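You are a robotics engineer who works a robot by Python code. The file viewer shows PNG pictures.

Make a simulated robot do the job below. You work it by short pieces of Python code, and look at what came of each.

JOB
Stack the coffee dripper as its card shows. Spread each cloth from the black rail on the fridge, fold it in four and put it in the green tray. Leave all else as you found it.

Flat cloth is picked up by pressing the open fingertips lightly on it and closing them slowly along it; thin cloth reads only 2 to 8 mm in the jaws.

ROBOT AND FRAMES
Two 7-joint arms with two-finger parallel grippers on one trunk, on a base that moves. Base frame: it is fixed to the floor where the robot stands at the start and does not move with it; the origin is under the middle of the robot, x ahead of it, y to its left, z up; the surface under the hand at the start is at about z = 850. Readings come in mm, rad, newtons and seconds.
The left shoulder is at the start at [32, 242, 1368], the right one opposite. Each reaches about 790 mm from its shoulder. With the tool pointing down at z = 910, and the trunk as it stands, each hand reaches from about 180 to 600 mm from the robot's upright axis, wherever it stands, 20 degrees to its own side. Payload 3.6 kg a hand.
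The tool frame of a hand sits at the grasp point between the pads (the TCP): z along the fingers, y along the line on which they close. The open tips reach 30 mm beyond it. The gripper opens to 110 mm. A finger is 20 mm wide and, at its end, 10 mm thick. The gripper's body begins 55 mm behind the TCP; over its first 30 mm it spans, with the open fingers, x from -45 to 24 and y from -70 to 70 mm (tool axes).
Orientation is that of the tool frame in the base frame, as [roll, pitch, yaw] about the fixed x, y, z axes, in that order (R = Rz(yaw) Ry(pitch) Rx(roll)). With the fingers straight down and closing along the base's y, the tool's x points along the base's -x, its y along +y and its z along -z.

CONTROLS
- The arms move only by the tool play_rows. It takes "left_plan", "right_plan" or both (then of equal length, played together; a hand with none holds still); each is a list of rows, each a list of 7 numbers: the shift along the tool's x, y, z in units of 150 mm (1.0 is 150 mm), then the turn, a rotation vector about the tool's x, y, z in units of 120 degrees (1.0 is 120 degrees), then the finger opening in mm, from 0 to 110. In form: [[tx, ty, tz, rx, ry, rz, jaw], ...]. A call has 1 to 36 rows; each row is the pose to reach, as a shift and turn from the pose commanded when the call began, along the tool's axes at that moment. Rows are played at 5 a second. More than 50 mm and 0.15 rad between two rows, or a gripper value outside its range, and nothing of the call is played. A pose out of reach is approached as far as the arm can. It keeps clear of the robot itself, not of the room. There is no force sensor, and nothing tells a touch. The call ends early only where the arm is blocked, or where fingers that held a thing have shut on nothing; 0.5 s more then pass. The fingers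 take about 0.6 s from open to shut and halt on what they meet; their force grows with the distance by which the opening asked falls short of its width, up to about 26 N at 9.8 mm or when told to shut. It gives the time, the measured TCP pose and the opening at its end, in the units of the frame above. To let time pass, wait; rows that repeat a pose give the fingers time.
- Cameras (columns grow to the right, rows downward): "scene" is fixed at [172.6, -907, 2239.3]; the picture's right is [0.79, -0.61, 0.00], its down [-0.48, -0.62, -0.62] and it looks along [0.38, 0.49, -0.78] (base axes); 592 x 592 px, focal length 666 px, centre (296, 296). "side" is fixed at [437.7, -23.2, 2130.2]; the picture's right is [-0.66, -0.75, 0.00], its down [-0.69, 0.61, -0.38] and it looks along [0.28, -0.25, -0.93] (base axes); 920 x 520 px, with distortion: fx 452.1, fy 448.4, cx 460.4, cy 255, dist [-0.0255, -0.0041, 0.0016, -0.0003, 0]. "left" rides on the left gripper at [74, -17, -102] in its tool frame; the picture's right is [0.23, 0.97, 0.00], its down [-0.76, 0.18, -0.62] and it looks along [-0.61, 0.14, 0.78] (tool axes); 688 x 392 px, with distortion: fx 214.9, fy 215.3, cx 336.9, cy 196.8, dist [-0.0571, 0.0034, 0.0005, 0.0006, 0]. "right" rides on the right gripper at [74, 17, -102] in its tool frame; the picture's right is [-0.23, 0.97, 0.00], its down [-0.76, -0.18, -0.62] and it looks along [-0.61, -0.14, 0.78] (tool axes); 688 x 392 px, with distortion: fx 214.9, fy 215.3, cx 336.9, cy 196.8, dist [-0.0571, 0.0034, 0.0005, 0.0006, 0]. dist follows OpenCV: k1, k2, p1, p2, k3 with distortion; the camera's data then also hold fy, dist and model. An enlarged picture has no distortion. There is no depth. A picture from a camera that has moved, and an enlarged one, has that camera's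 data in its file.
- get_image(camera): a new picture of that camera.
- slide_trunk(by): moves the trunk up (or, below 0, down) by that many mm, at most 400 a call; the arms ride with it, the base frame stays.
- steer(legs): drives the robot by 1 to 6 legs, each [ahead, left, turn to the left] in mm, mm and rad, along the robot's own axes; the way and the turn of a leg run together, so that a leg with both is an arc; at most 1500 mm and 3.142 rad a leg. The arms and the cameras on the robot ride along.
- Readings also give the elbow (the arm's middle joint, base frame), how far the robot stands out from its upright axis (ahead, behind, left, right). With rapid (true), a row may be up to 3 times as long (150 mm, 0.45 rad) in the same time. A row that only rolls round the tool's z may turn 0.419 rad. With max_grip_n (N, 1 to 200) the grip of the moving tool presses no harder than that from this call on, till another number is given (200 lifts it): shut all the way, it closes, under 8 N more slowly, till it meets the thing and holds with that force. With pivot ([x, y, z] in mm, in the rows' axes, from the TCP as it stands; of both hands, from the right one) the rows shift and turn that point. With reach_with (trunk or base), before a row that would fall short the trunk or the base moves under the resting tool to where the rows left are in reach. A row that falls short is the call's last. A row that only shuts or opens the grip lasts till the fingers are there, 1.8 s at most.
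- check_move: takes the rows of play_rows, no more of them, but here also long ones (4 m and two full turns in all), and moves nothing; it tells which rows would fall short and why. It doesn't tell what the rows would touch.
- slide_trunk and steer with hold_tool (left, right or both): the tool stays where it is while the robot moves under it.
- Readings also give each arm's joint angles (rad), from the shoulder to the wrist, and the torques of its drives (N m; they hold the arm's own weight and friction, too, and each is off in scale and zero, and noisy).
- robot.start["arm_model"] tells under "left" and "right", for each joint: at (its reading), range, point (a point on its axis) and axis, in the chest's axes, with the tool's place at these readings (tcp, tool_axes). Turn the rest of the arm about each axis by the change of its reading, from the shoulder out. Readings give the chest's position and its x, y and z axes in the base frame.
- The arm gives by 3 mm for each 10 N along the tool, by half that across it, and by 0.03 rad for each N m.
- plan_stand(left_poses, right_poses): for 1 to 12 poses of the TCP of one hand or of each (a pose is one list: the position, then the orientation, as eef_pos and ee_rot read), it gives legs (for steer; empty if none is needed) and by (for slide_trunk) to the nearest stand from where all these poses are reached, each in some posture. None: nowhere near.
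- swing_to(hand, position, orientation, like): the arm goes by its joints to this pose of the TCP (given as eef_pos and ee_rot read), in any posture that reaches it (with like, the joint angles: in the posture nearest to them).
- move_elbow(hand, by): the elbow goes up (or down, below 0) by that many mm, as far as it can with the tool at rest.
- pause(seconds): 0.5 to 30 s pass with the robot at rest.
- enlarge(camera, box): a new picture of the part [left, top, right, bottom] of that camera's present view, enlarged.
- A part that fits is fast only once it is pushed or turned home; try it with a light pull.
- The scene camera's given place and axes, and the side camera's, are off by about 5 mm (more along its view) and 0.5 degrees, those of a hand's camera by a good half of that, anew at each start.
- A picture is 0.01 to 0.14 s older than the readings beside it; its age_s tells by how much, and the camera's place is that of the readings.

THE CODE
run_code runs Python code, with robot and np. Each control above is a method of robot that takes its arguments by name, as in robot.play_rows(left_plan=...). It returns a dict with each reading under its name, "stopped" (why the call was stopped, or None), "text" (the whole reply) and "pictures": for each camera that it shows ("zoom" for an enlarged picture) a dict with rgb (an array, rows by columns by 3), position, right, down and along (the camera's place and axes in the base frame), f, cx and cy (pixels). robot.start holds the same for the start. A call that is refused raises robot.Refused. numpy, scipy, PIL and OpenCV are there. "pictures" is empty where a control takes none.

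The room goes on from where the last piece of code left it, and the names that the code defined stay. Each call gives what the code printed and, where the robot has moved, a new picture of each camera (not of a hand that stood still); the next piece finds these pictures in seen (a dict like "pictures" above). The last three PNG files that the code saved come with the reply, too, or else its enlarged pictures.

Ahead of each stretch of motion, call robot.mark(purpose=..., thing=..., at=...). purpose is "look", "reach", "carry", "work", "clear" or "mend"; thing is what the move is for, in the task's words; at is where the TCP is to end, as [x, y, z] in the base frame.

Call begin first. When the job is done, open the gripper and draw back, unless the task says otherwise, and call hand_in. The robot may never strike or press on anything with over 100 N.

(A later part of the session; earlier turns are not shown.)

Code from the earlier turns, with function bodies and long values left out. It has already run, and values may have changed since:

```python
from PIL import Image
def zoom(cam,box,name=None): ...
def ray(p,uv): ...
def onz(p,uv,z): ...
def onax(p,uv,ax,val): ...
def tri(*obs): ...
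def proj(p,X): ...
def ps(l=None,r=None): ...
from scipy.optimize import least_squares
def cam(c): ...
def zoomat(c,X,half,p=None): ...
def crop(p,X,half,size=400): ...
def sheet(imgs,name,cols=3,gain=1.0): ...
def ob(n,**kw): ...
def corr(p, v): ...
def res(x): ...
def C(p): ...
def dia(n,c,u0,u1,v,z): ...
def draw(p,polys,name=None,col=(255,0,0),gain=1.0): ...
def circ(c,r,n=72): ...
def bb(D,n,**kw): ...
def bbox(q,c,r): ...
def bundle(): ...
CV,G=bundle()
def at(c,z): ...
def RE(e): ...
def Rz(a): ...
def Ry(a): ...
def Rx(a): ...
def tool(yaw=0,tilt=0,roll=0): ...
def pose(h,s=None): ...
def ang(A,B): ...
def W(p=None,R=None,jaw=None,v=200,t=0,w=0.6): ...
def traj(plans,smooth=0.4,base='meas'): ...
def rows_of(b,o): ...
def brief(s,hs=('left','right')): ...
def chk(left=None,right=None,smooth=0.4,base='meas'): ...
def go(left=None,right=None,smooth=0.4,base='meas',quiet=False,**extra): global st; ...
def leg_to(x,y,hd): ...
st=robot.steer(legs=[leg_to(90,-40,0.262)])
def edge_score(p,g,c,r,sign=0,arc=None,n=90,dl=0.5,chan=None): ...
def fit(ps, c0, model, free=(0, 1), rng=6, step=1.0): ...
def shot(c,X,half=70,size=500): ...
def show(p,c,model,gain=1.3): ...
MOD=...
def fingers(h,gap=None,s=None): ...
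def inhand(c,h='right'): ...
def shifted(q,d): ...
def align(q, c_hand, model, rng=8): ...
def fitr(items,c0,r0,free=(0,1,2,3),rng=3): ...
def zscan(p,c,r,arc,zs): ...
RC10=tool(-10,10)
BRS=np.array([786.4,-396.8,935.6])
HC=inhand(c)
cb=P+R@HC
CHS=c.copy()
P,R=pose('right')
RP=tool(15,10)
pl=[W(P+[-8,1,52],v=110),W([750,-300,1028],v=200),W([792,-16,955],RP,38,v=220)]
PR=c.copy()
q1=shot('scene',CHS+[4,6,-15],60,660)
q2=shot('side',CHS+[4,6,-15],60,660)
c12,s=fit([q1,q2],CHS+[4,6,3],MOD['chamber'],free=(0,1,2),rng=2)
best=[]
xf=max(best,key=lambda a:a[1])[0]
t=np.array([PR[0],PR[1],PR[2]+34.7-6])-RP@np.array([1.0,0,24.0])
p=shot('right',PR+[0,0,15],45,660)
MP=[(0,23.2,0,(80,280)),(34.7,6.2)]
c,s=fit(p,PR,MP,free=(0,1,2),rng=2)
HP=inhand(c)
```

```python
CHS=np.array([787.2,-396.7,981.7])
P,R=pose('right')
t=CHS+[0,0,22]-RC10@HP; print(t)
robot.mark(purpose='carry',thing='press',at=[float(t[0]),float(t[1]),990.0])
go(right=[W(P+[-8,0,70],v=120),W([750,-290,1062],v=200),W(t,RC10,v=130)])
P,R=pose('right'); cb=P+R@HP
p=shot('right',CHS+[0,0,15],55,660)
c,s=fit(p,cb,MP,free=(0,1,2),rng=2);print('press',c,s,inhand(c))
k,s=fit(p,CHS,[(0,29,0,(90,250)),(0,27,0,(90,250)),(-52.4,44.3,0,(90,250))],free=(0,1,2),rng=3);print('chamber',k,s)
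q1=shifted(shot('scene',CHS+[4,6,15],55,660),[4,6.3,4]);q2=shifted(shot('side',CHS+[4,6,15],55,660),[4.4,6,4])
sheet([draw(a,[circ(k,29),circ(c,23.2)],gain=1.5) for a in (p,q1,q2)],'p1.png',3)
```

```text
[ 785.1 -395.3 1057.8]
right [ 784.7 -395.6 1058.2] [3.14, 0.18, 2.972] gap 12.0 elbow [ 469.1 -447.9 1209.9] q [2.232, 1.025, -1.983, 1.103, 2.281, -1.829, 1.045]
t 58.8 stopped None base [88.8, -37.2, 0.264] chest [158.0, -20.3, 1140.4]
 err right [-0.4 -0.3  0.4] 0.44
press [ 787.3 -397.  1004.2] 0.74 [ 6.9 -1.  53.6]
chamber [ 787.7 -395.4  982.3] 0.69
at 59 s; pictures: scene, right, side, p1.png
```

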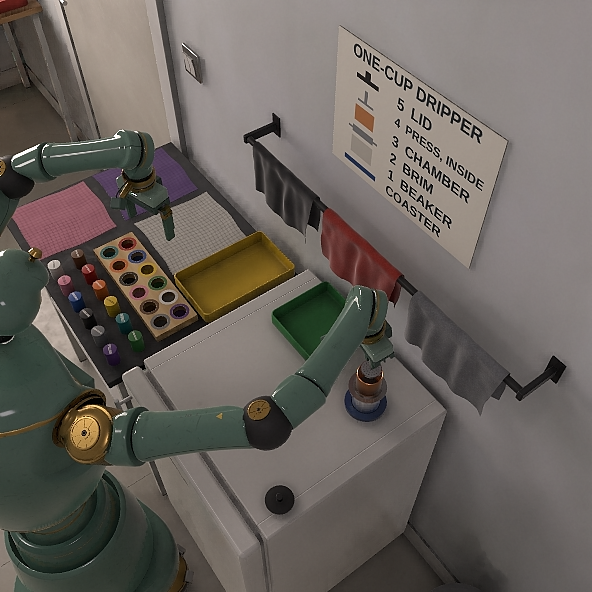

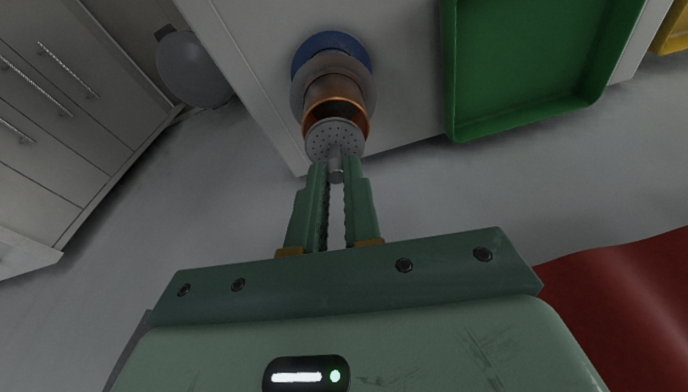

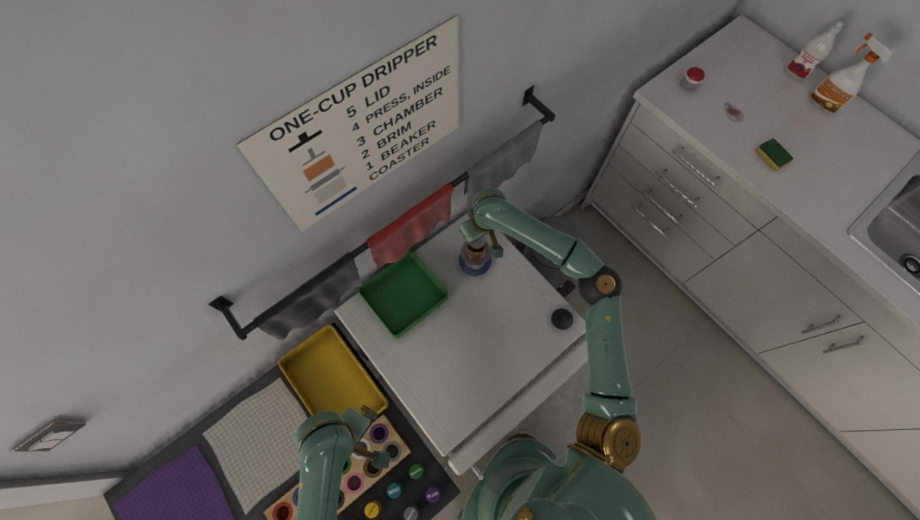

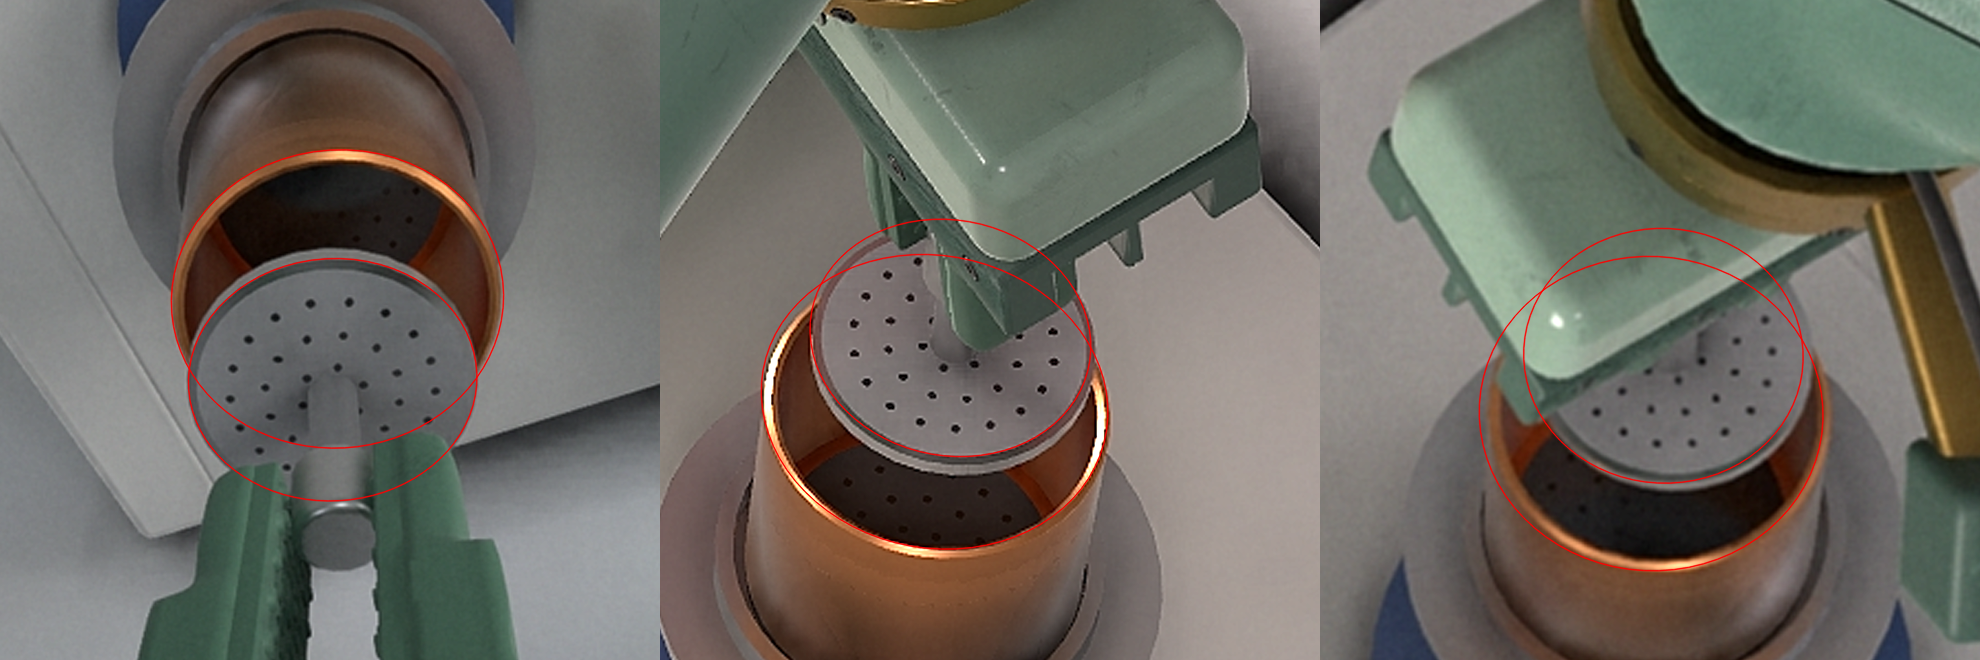

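```python
P,R=pose('right'); t=np.array([P[0]+0.3,P[1]+1.2,990.3])
go(right=[W(t+[0,0,15],RC10,v=60),W(t,v=25)])
p=shot('right',CHS+[0,0,0],55,660)
q1=shifted(shot('scene',CHS+[4,6,0],55,660),[4,6.3,4])
sheet([draw(a,[circ(CHS,29)],gain=1.5) for a in (p,q1)],'p1.png',2)
```

```text
right [ 785.2 -394.4  992. ] [3.138, 0.174, 2.963] gap 12.0 elbow [ 470.  -455.1 1184. ] q [2.096, 1.061, -1.97, 1.161, 2.176, -1.656, 1.012]
t 61.0 stopped None base [88.8, -37.2, 0.264] chest [157.7, -20.0, 1140.5]
 err right [ 0.2 -0.   1.7] 0.28
at 61 s; pictures: scene, right, side, p1.png
```

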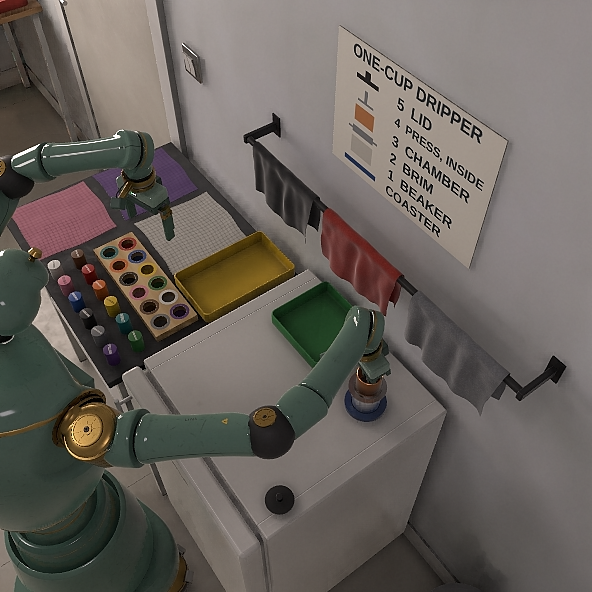

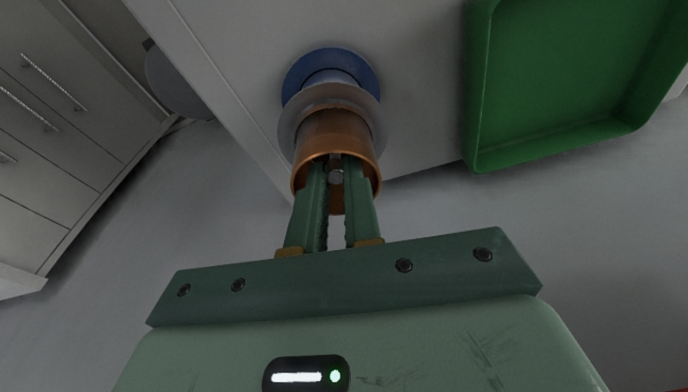

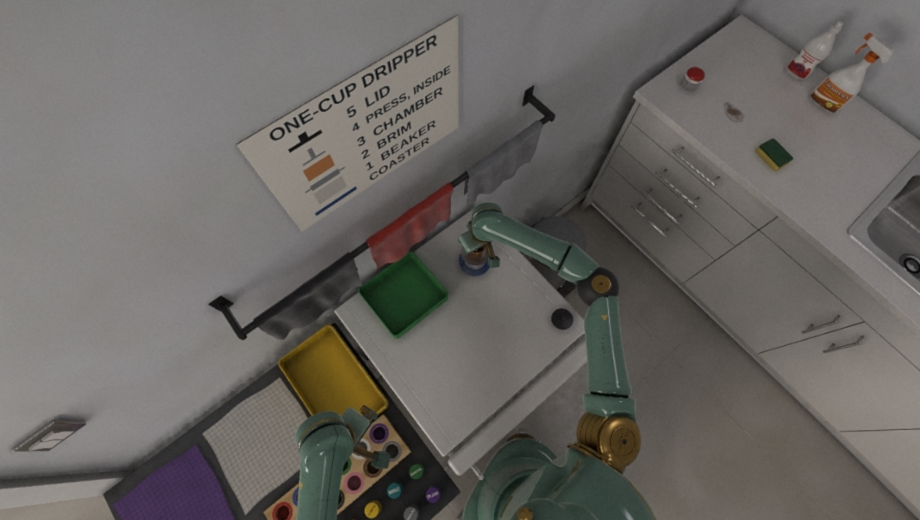

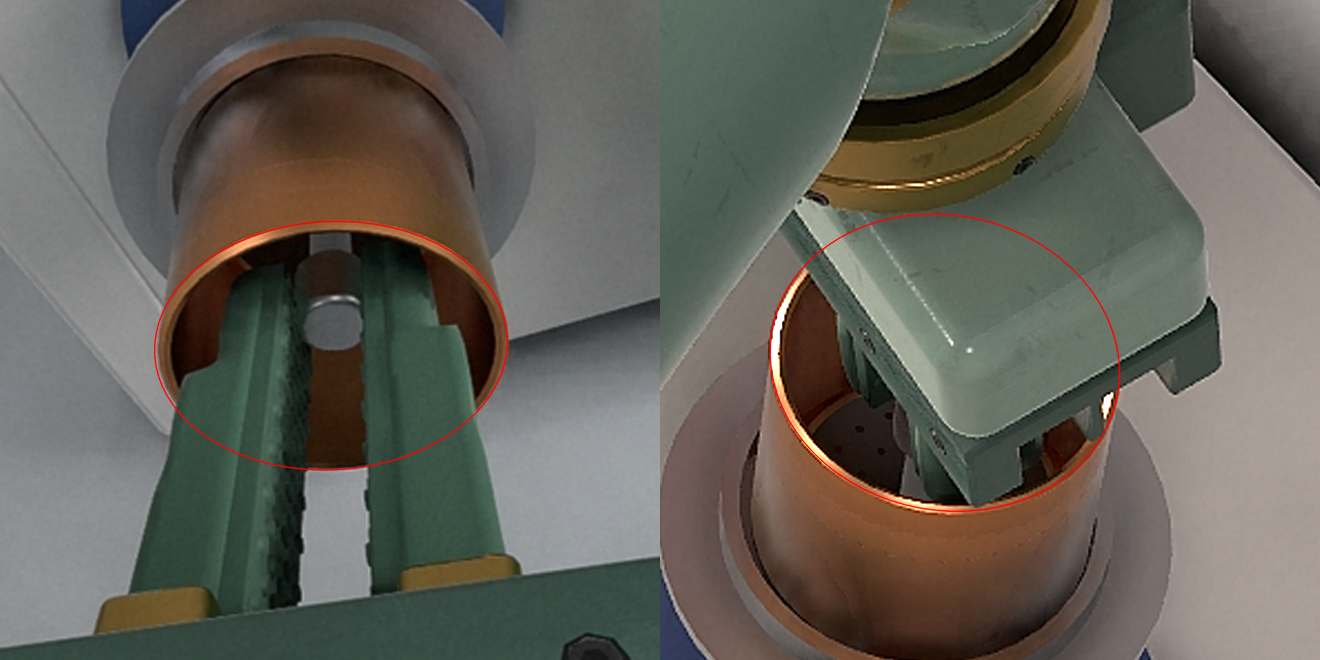

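```python
P,R=pose('right')
robot.mark(purpose='clear',thing='press',at=[783,-394,1035])
go(right=[W(P,jaw=21,t=0.4)],smooth=0.2,base='cmd')
RL=tool(-20,10)
pl=[W(P+[-2,0,48],v=80),W([700,-415,1040],v=200),W([481,-458,945],RL,42,v=220)]
chk(right=pl+[W([481,-458,895])])
robot.mark(purpose='reach',thing='lid',at=[481,-458,895])
go(right=pl)
p=shot('right',[484,-459,865],50,660)
ML=[(0,31.8),(18.4,6.6)]
c,s=fit(p,[484,-459,859],ML,free=(0,1,2),rng=5);print(c,s); LD=c.copy()
q1=shot('scene',CHS+[4,6,-15],55,660);q2=shot('side',CHS+[4,6,-15],55,660)
sheet([show(p,c,ML),draw(q1,[circ(c12,29)],gain=1.7),draw(q2,[circ(c12,29)],gain=1.7)],'p1.png',3)
```

```text
right [ 785.6 -394.6  991.1] [-3.138, 0.167, 2.965] gap 21.4 elbow [ 472.  -453.9 1184. ] q [2.094, 1.054, -1.972, 1.155, 2.18, -1.665, 1.016]
t 62.1 stopped None base [88.8, -37.2, 0.264] chest [158.1, -20.3, 1140.4]
 err right [ 0.4 -0.2 -0.9] 0.5
14 rows: every row is in reach
right [ 480.6 -456.6  944.2] [3.136, 0.185, 2.791] gap 41.3 elbow [ 189.  -544.2 1042.9] q [2.346, 2.178, -1.92, 2.349, 2.08, -2.201, 1.562]
t 65.1 stopped None base [88.9, -37.2, 0.264] chest [157.8, -20.3, 1140.5]
 err right [-0.4  1.4 -0.8] 0.68
[ 482.1 -460.4  860. ] 0.72
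at 65 s; pictures: scene, right, side, p1.png
```

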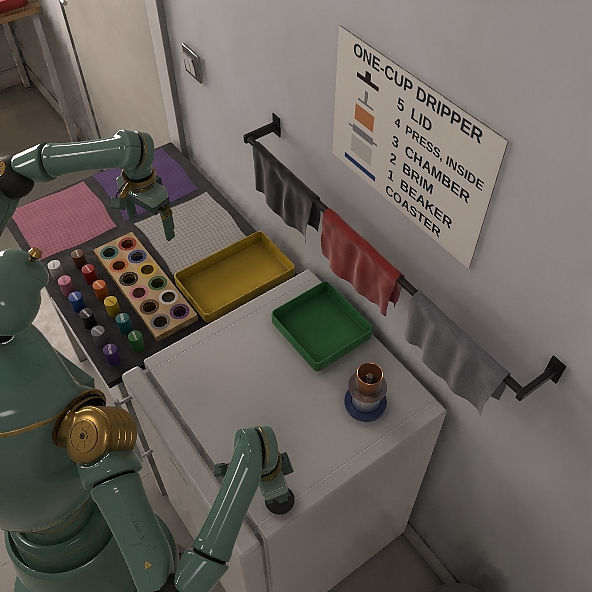

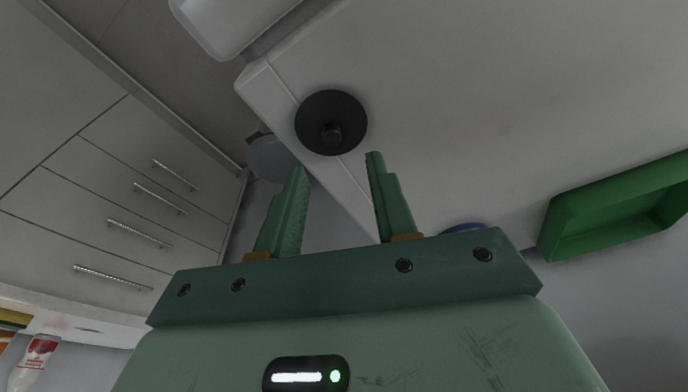

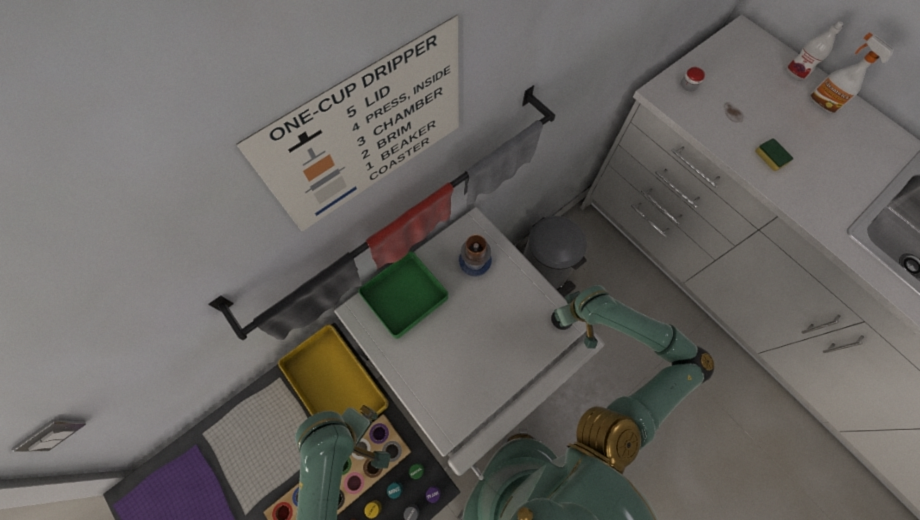

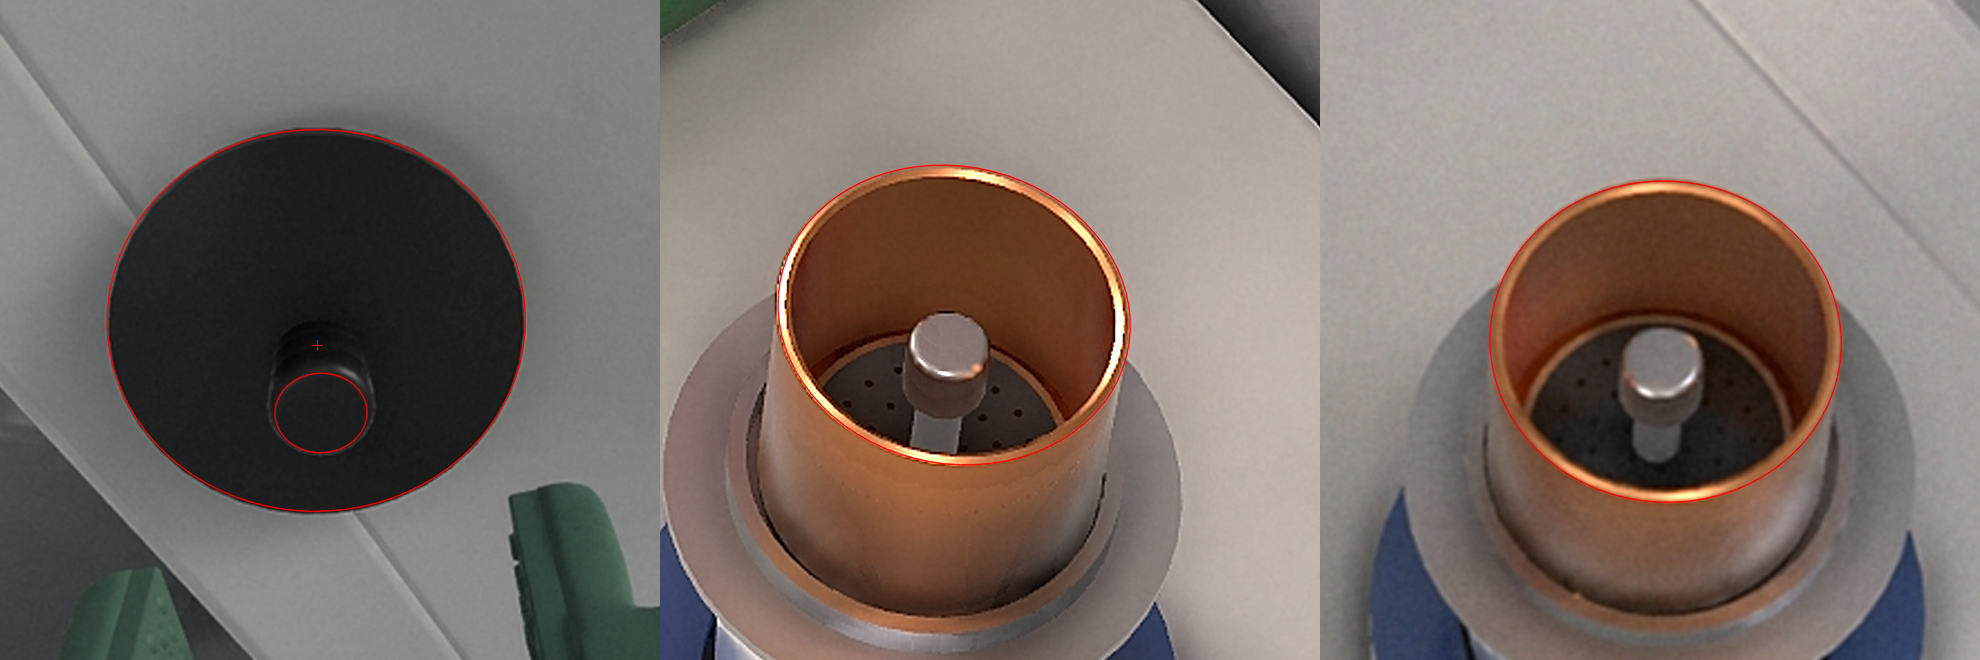

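```python
t=np.array([LD[0],LD[1],LD[2]+12.5])-RL@np.array([0.5,0,24.0]); print(t)
go(right=[W(t+[0,0,20],RL,v=90),W(t,jaw=32,v=60)],quiet=True)
go(right=[W(jaw=0,t=0.2)],smooth=0)
p=shot('right',LD+[0,0,8],45,660)
ML2=[(0,31.8,0,(60,260))]
c,s=fit(p,LD,ML2,free=(0,1,2),rng=2);print(c,s); HL=inhand(c); print(HL); i0=show(p,c,ML)
assert 11<st['right_finger_gap']<18
P,R=pose('right')
t=CHS+[0,0,2+30]-RC10@HL; print(t)
robot.mark(purpose='carry',thing='lid',at=list(map(float,t-[0,0,30])))
go(right=[W(P+[8,2,60],v=120),W([690,-415,1052],v=200),W(t,RC10,v=130)])
P,R=pose('right'); cb=P+R@HL
p=shot('right',CHS+[0,0,15],55,660)
c,s=fit(p,cb,ML2,free=(0,1,2),rng=2);print('lid',c,s,inhand(c))
k,s=fit(p,CHS,[(0,29,0,(120,220)),(0,27,0,(130,210)),(-52.4,44.3,0,(90,250))],free=(0,1,2),rng=3);print('chamber',k,s)
q1=shifted(shot('scene',CHS+[4,6,15],55,660),[4,6.3,4]);q2=shifted(shot('side',CHS+[4,6,15],55,660),[4.4,6,4])
c12,s=fit([q1,q2],c,[(0,31.8,0,(110,250))],free=(0,1,2),rng=2);print('lid fixed',c12,s)
sheet([draw(a,[circ(k,29),circ(c,31.8)],gain=1.5) for a in (p,q1,q2)],'p1.png',3)
```

```text
[ 478.6 -459.2  896.2]
right [ 478.7 -459.9  895.7] [-3.138, 0.167, 2.793] gap 13.9 elbow [ 180.  -531.9 1016. ] q [2.429, 2.253, -2.117, 2.32, 1.885, -2.128, 1.459]
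t 67.1 stopped None base [88.8, -37.2, 0.264] chest [157.9, -20.7, 1140.9]
 err right [ 0.4 -0.1 -0.5] 0.0
[ 481.2 -461.9  858.4] 0.95
[ 3.2 -0.9 37.3]
[ 784.1 -395.2 1051. ]
right [ 783.5 -395.2 1051.5] [3.14, 0.171, 2.967] gap 13.9 elbow [ 471.  -451.  1196.9] q [2.138, 1.042, -1.838, 1.11, 2.236, -1.887, 1.089]
t 70.4 stopped None base [88.8, -37.2, 0.264] chest [158.0, -20.7, 1141.0]
 err right [-0.6  0.   0.5] 0.22
lid [ 786.9 -396.9 1014.7] 0.92 [ 2.7 -1.2 36.9]
chamber [ 787.2 -396.1  982.6] 0.73
lid fixed [ 786.4 -397.5 1014.6] 0.88
at 70 s; pictures: scene, right, side, p1.png
```

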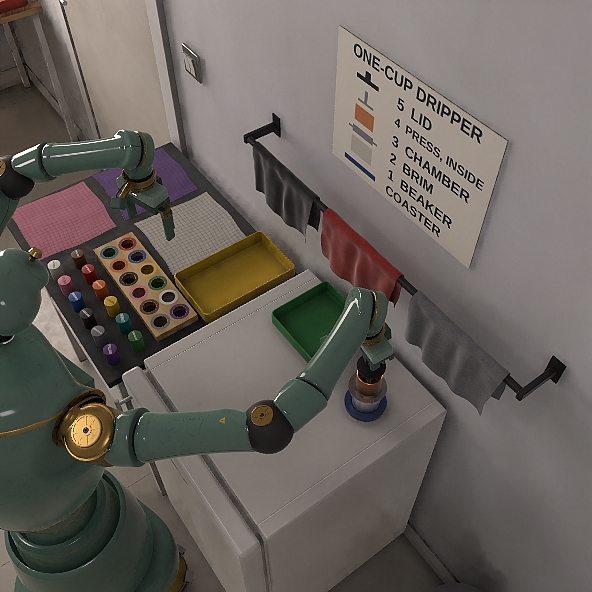

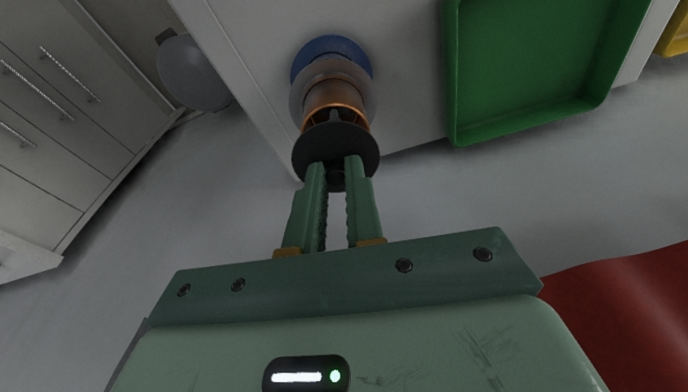

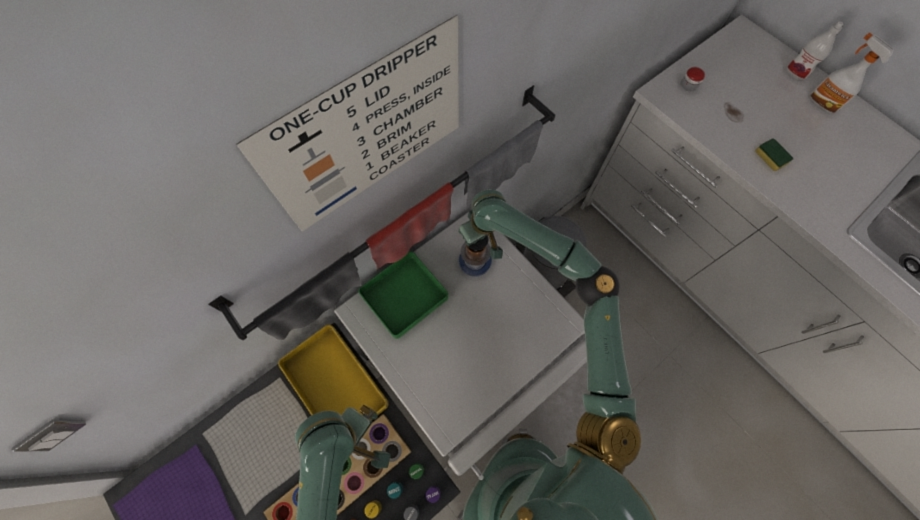

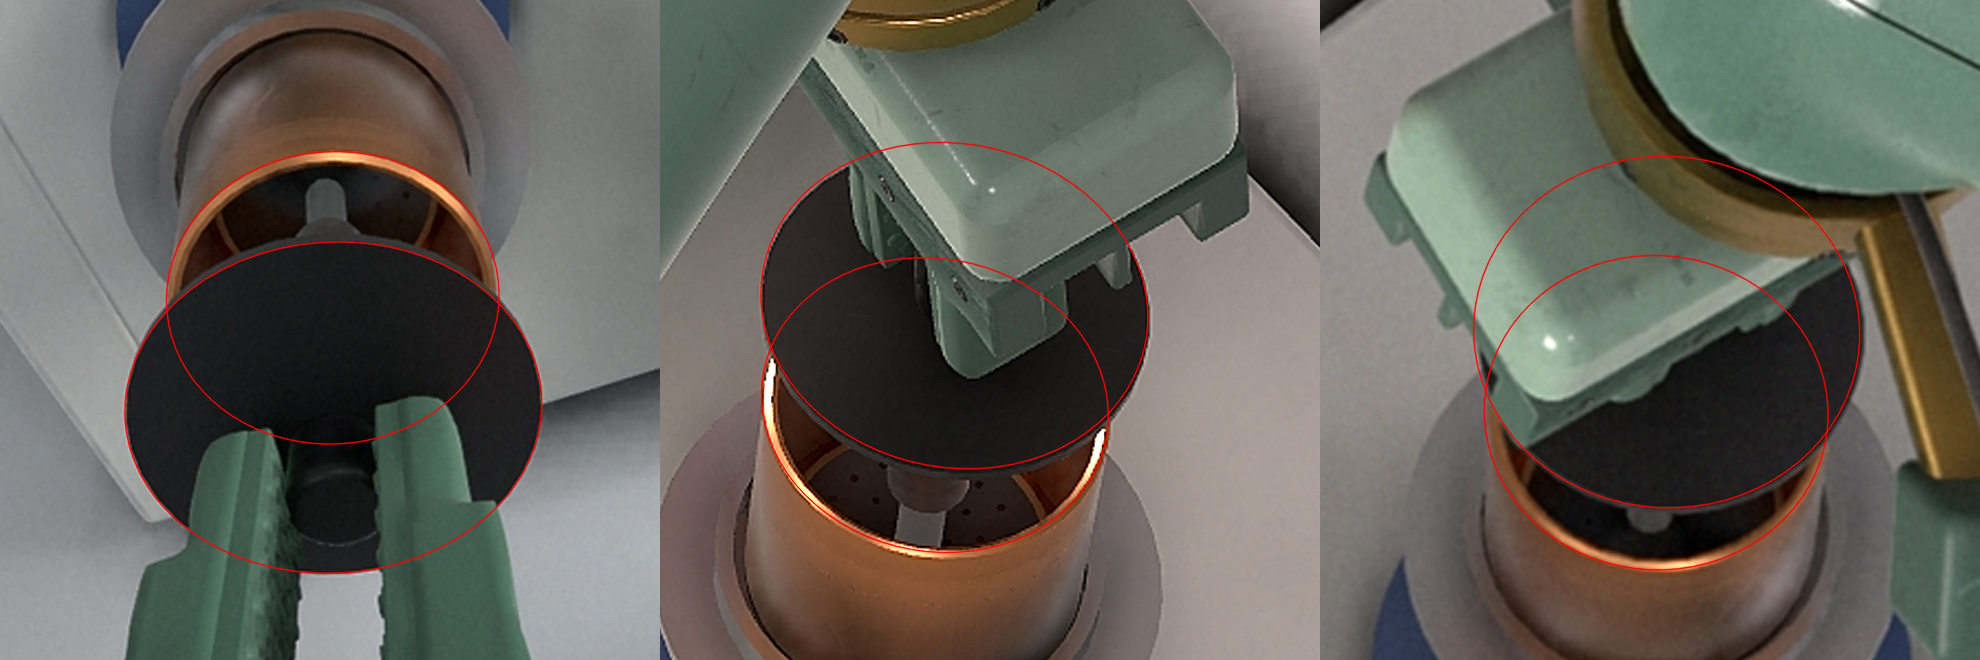

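```python
HL=inhand(c)
P,R=pose('right'); t=P+[0.5,0.8,-30.7]
go(right=[W(t+[0,0,13],v=55),W(t,v=25)])
P,R=pose('right'); cb=P+R@HL
p=shot('right',CHS+[0,0,0],55,660)
c,s=fit(p,cb,ML2,free=(0,1,2),rng=2);print('lid',c,s,inhand(c))
q1=shifted(shot('scene',CHS+[4,6,0],55,660),[4,6.3,4])
sheet([draw(a,[circ(c,31.8)],gain=1.5) for a in (p,q1)],'p1.png',2)
```

```text
right [ 784.6 -394.8 1021.2] [3.141, 0.171, 2.967] gap 13.9 elbow [ 471.  -454.  1183.9] q [2.073, 1.061, -1.833, 1.141, 2.183, -1.801, 1.066]
t 72.2 stopped None base [88.8, -37.2, 0.264] chest [158.0, -20.6, 1141.0]
 err right [ 0.6 -0.4  0.4] 0.06
lid [ 787.9 -396.5  984.3] 0.9 [ 2.8 -1.1 37. ]
at 72 s; pictures: scene, right, side, p1.png
```

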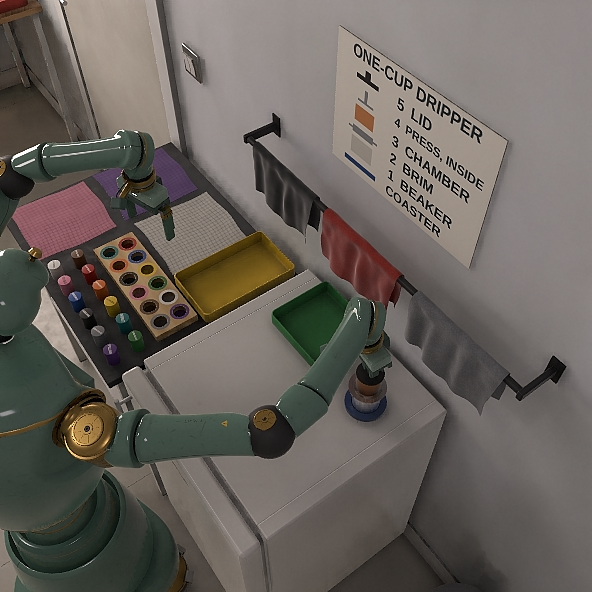

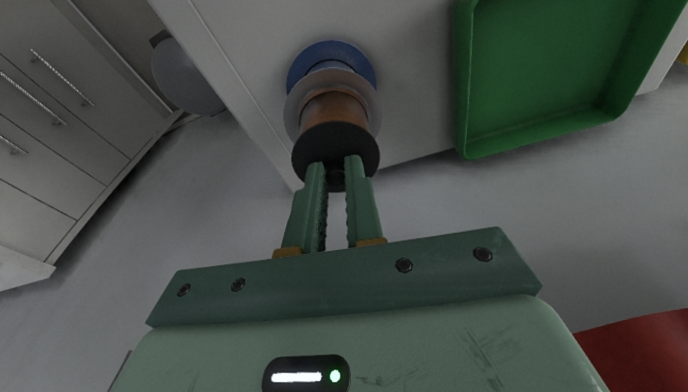

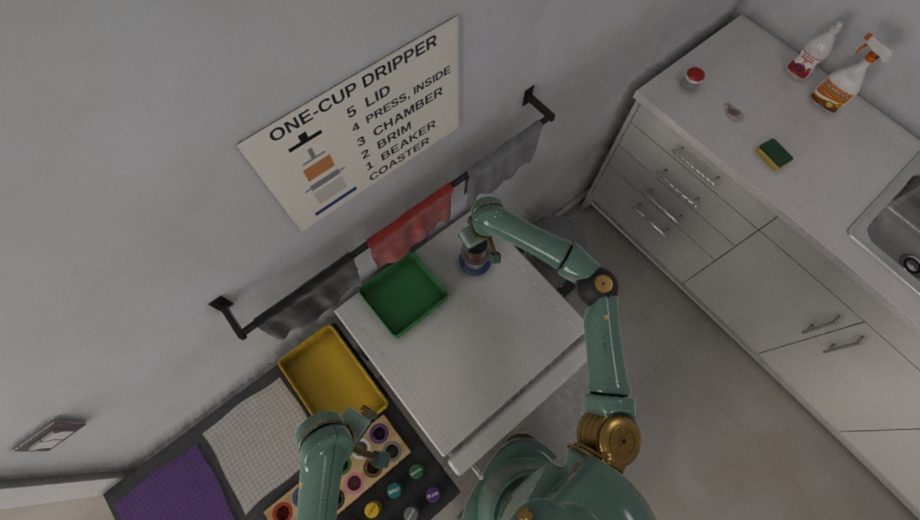

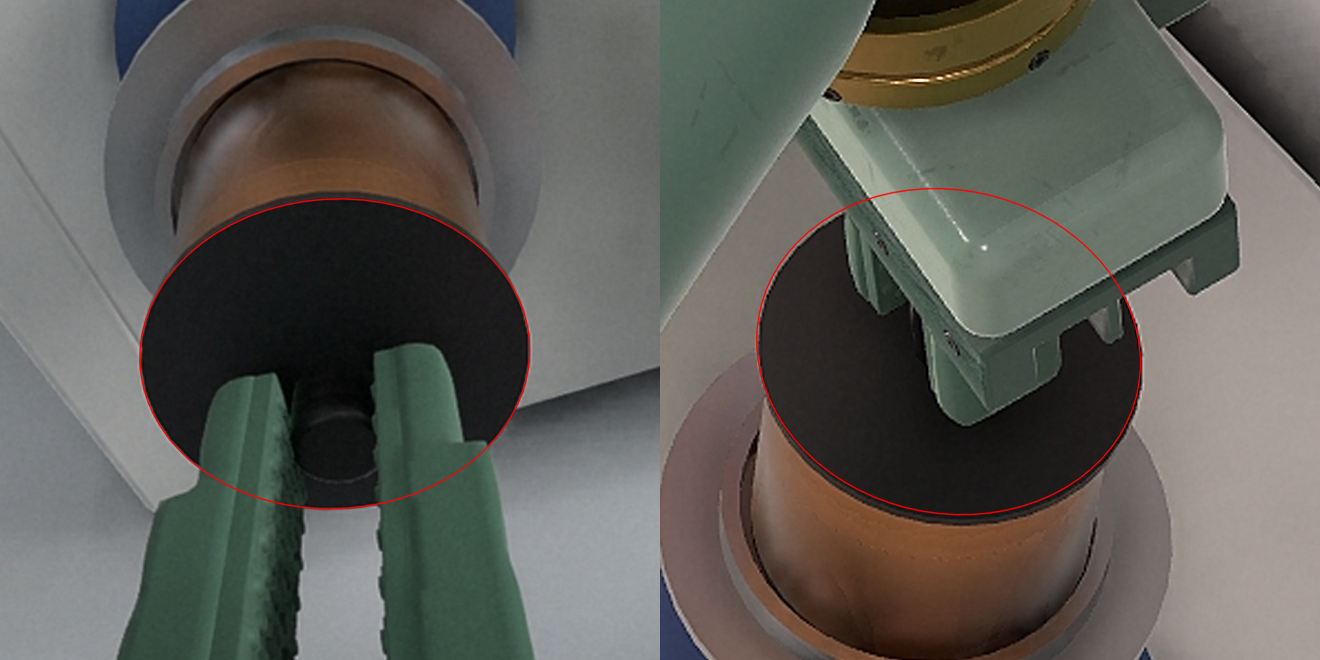

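```python
P,R=pose('right')
robot.mark(purpose='clear',thing='lid',at=[700,-300,1100])
go(right=[W(P,jaw=34,t=0.3)],smooth=0.1,base='cmd',quiet=True)
go(right=[W(P+[-6,1,38],v=100),W([720,-250,1100],tool(5,20,-25),50,v=200)])
q1=shot('scene',CHS+[4,6,-50],90,800);q2=shot('side',CHS+[4,6,-50],90,800)
c12,s=fit([q1,q2],[791.3,-390.6,988],[(0,31.8)],free=(0,1,2),rng=2);print('lid fixed',c12,s)
sheet([draw(a,[circ(c12,31.8)],gain=1.5) for a in (q1,q2)],'p1.png',2)
```

```text
right [ 718.9 -249.4 1100. ] [-2.982, 0.318, -2.588] gap 50.6 elbow [ 459.  -459.  1211.9] q [2.248, 1.072, -1.754, 1.714, 2.166, -1.862, 0.953]
t 75.6 stopped None base [88.8, -37.2, 0.264] chest [158.3, -20.4, 1139.2]
 err right [-1.1  0.6  0. ] 0.46
lid fixed [ 791.9 -391.   987.1] 0.82
at 76 s; pictures: scene, right, side, p1.png
```

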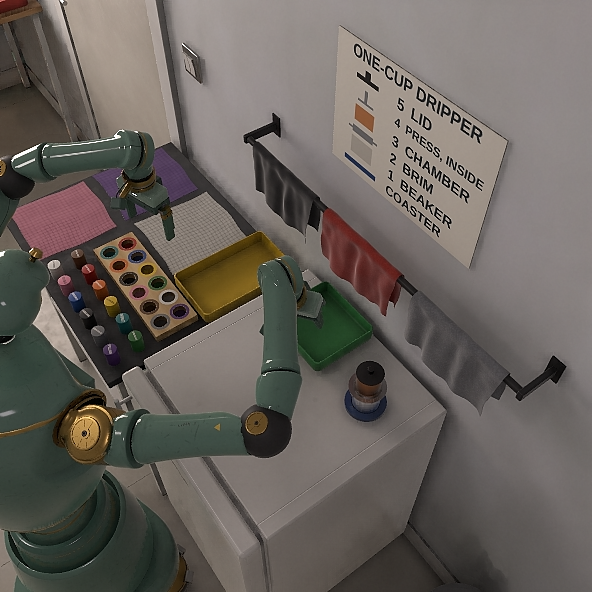

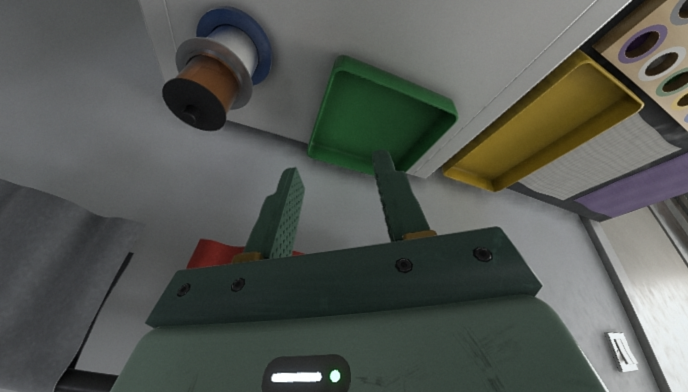

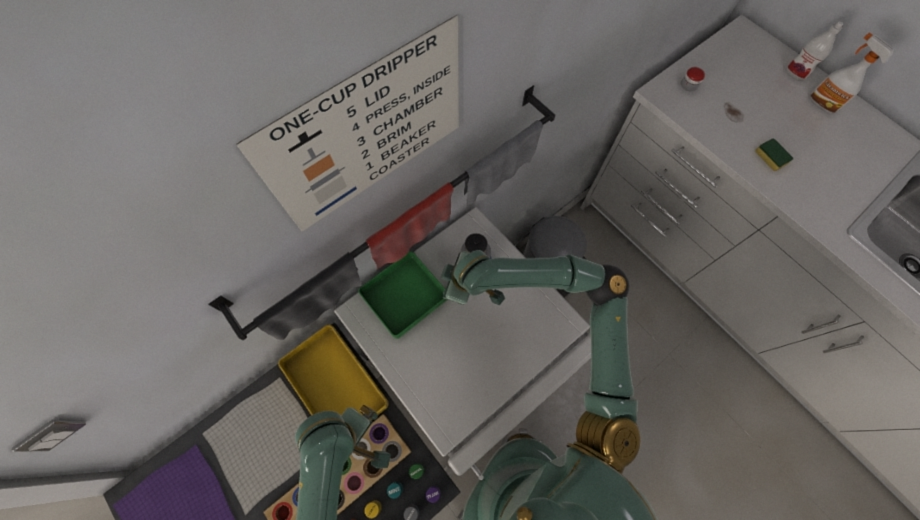

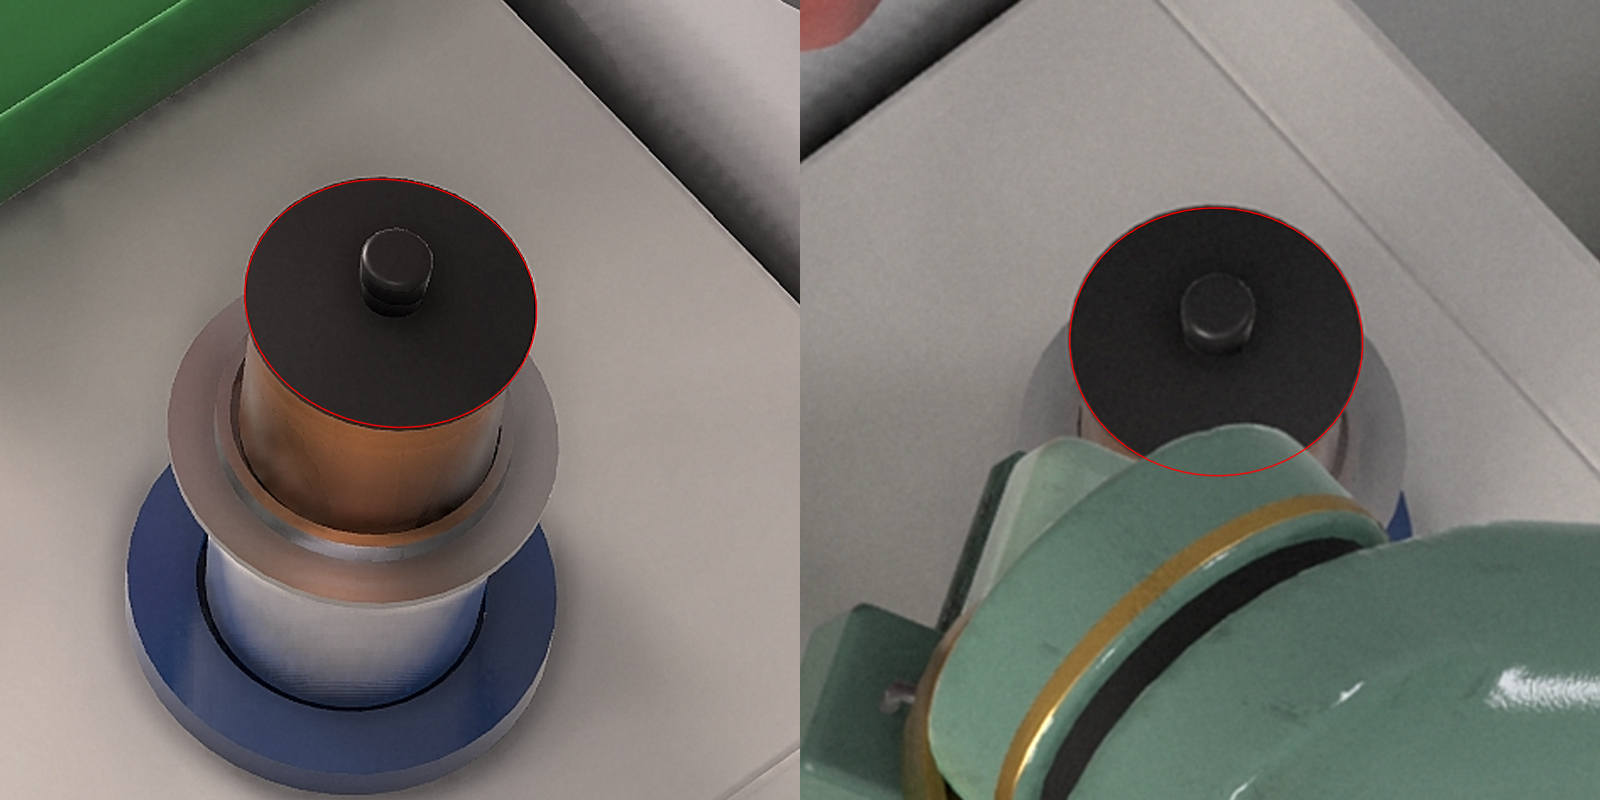

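```python
KL=np.array([878,157,1090.]);KR=np.array([861,-74,1092.6])
V={}
for n,K in (('L',KL),('R',KR)):
    for c in ('scene','side','left'):
        V[n,c]=shot(c,K+[0,0,20],70,600)
sheet([draw(V[n,c],[[K]],gain=1.8) for n,K in (('L',KL),('R',KR)) for c in ('scene','side','left')],'p0.png',3)
f1=zoom('left',[170,110,320,240]);f1['cam']='left'
f2=zoom('left',[360,150,510,280]);f2['cam']='left'
ims=[]
for f in (f1,f2):
    g=dict(f);g['rgb']=draw(f,fingers('left'),gain=1.6,col=(255,255,0)); g=C(g); ims.append(draw(g,fingers('left')))
sheet(ims,'p1.png',2)
```

```text
at 76 s; pictures: p0.png, p1.png
```

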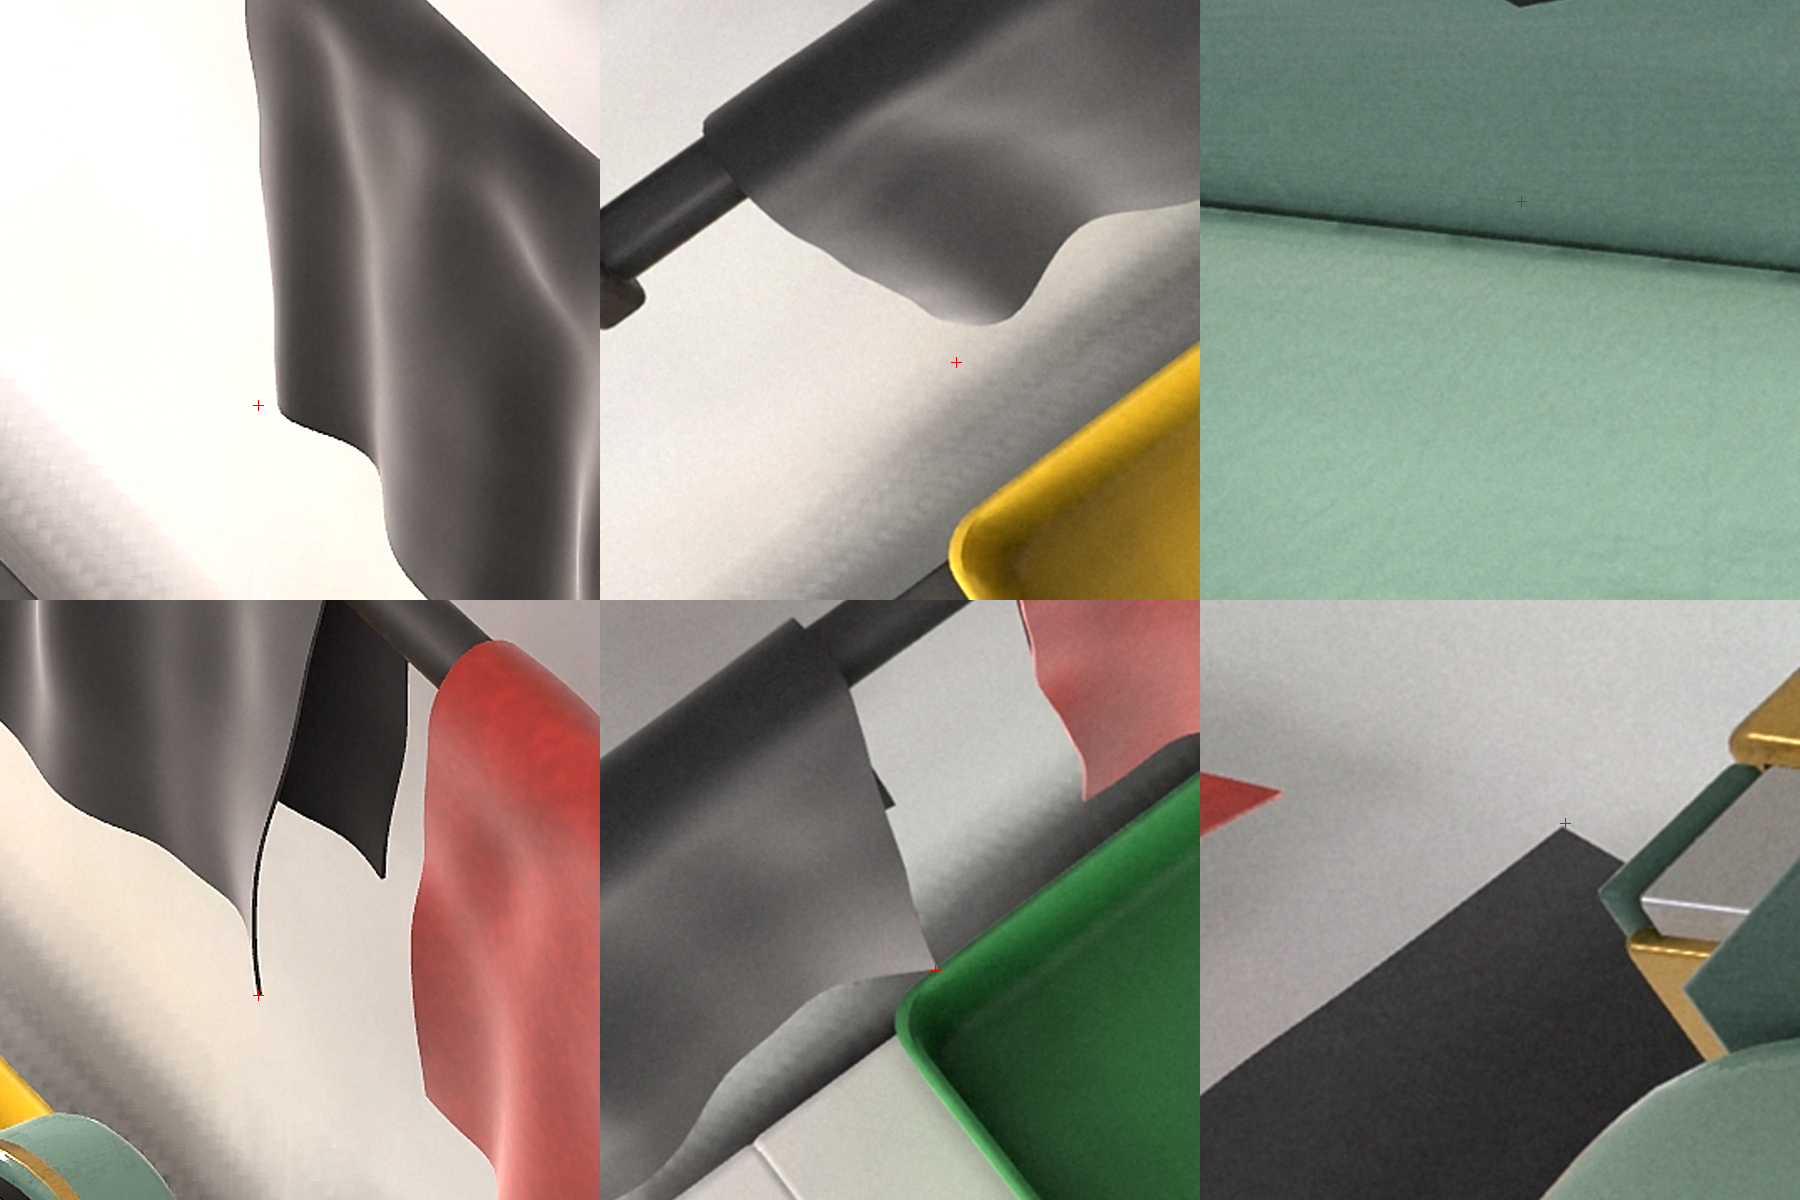

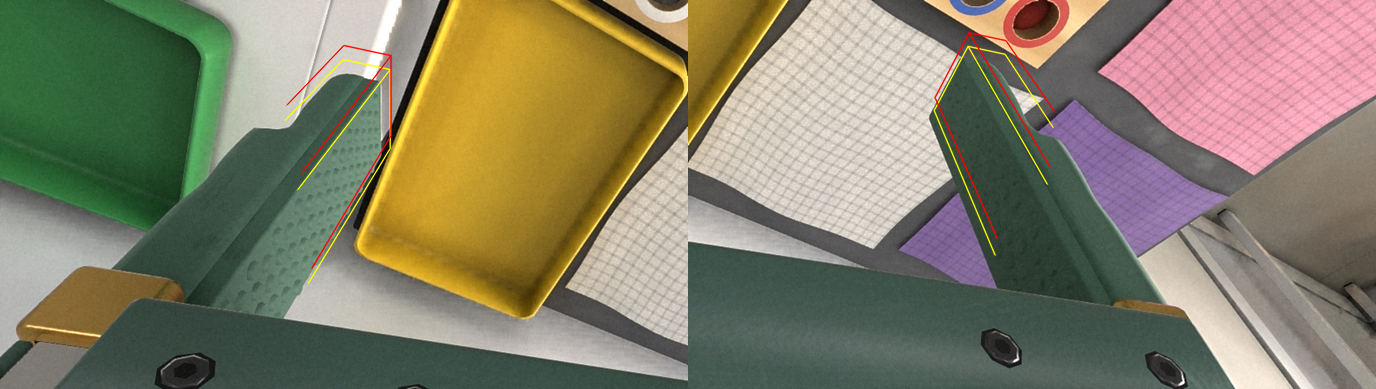

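```python
def curve3d(pa,A,pb,B):
    B=np.array(B,float); t=np.linspace(0,len(B)-1,300); Bd=np.stack([np.interp(t,np.arange(len(B)),B[:,k]) for k in (0,1)],1)
    for a in A:
        r=[tri((pa,a),(pb,b)) for b in Bd]; e=np.array([x[1][0] for x in r]); i=int(np.argmin(e)); print(a,Bd[i],r[i][0],round(e[i],2))
curve3d(V['L','scene'],[(279,407),(290,420),(320,432),(350,443),(372,458),(381,480),(385,520)],V['L','side'],[(300,297),(330,314),(360,322),(385,325),(410,320),(425,305),(440,280),(455,252),(475,230),(500,217),(540,210),(590,203)])
curve3d(V['R','scene'],[(261,395),(248,335),(238,305),(200,275),(150,238),(80,207),(50,178)],V['R','side'],[(337,371),(280,376),(245,384),(210,402),(165,440),(125,480),(95,525),(65,570)])
print('rear R',tri((V['R','scene'],(383,278)),(V['R','side'],(293,207))))
print('red L',tri((V['R','scene'],(426,495)),(V['R','side'],(486,200)),(V['R','left'],(81,192))))
P,R=pose('left')
def rs(v):
    cv=np.r_[v,0,CV['left'][3:]]
    return np.concatenate([proj(corr(f1,cv),P+R@[10,-55.5,30])[0]-(382,77),proj(corr(f1,cv),P+R@[-10,-55.5,30])[0]-(382,153),proj(corr(f2,cv),P+R@[10,55.5,30])[0]-(278,53),proj(corr(f2,cv),P+R@[-10,55.5,30])[0]-(242,118)])
s_=least_squares(rs,[0,0]); print(s_.x,s_.fun,CV['left'][:3])
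CVL_old=CV['left'].copy(); CV['left']=np.r_[s_.x,0,CV['left'][3:]]
```

```text
(279, 407) [402.  321.6] [ 873.5  141.4 1103. ] 0.01
(290, 420) [420.1 309.9] [ 873.2  136.8 1102.5] 0.0
(320, 432) [354.1 320.4] [ 893.4  154.4 1074.8] 0.02
(350, 443) [537.3 210.5] [ 864.3   99.7 1127. ] 0.01
(372, 458) [315.5 305.8] [ 914.8  164.1 1047.3] 0.0
(381, 480) [471.  234.4] [ 886.2  119.5 1088.8] 0.02
(385, 520) [339.7 316.6] [ 918.3  165.  1024.3] 0.01
(261, 395) [325.  372.1] [ 863.4  -72.1 1089.4] 0.0
(248, 335) [258.5 380.9] [ 870.1  -58.8 1094.5] 0.0
(238, 305) [244.5 384.2] [ 868.9  -55.7 1102.6] 0.53
(200, 275) [177.5 429.5] [ 872.7  -37.2 1095.8] 0.0
(150, 238) [124.7 480.5] [ 870.6  -20.5 1096.2] 0.01
(80, 207) [ 76.9 552.1] [ 863.9   -1.8 1096.2] 0.03
(50, 178) [ 65. 570.] [ 858.3    2.6 1106. ] 0.0
rear R (array([ 885.1,  -89.2, 1128.8]), array([0.2, 0.2]))
red L (array([ 869.2, -126.4, 1097.4]), array([0.3, 0.6, 0.6]))
[-0.2 -2.8] [-0.5 -0.1  0.3  2.2 -0.9 -0.3  1.3 -2. ] [-1.6  2.1 -0.1]
at 76 s; pictures: none, as the robot has not moved
```

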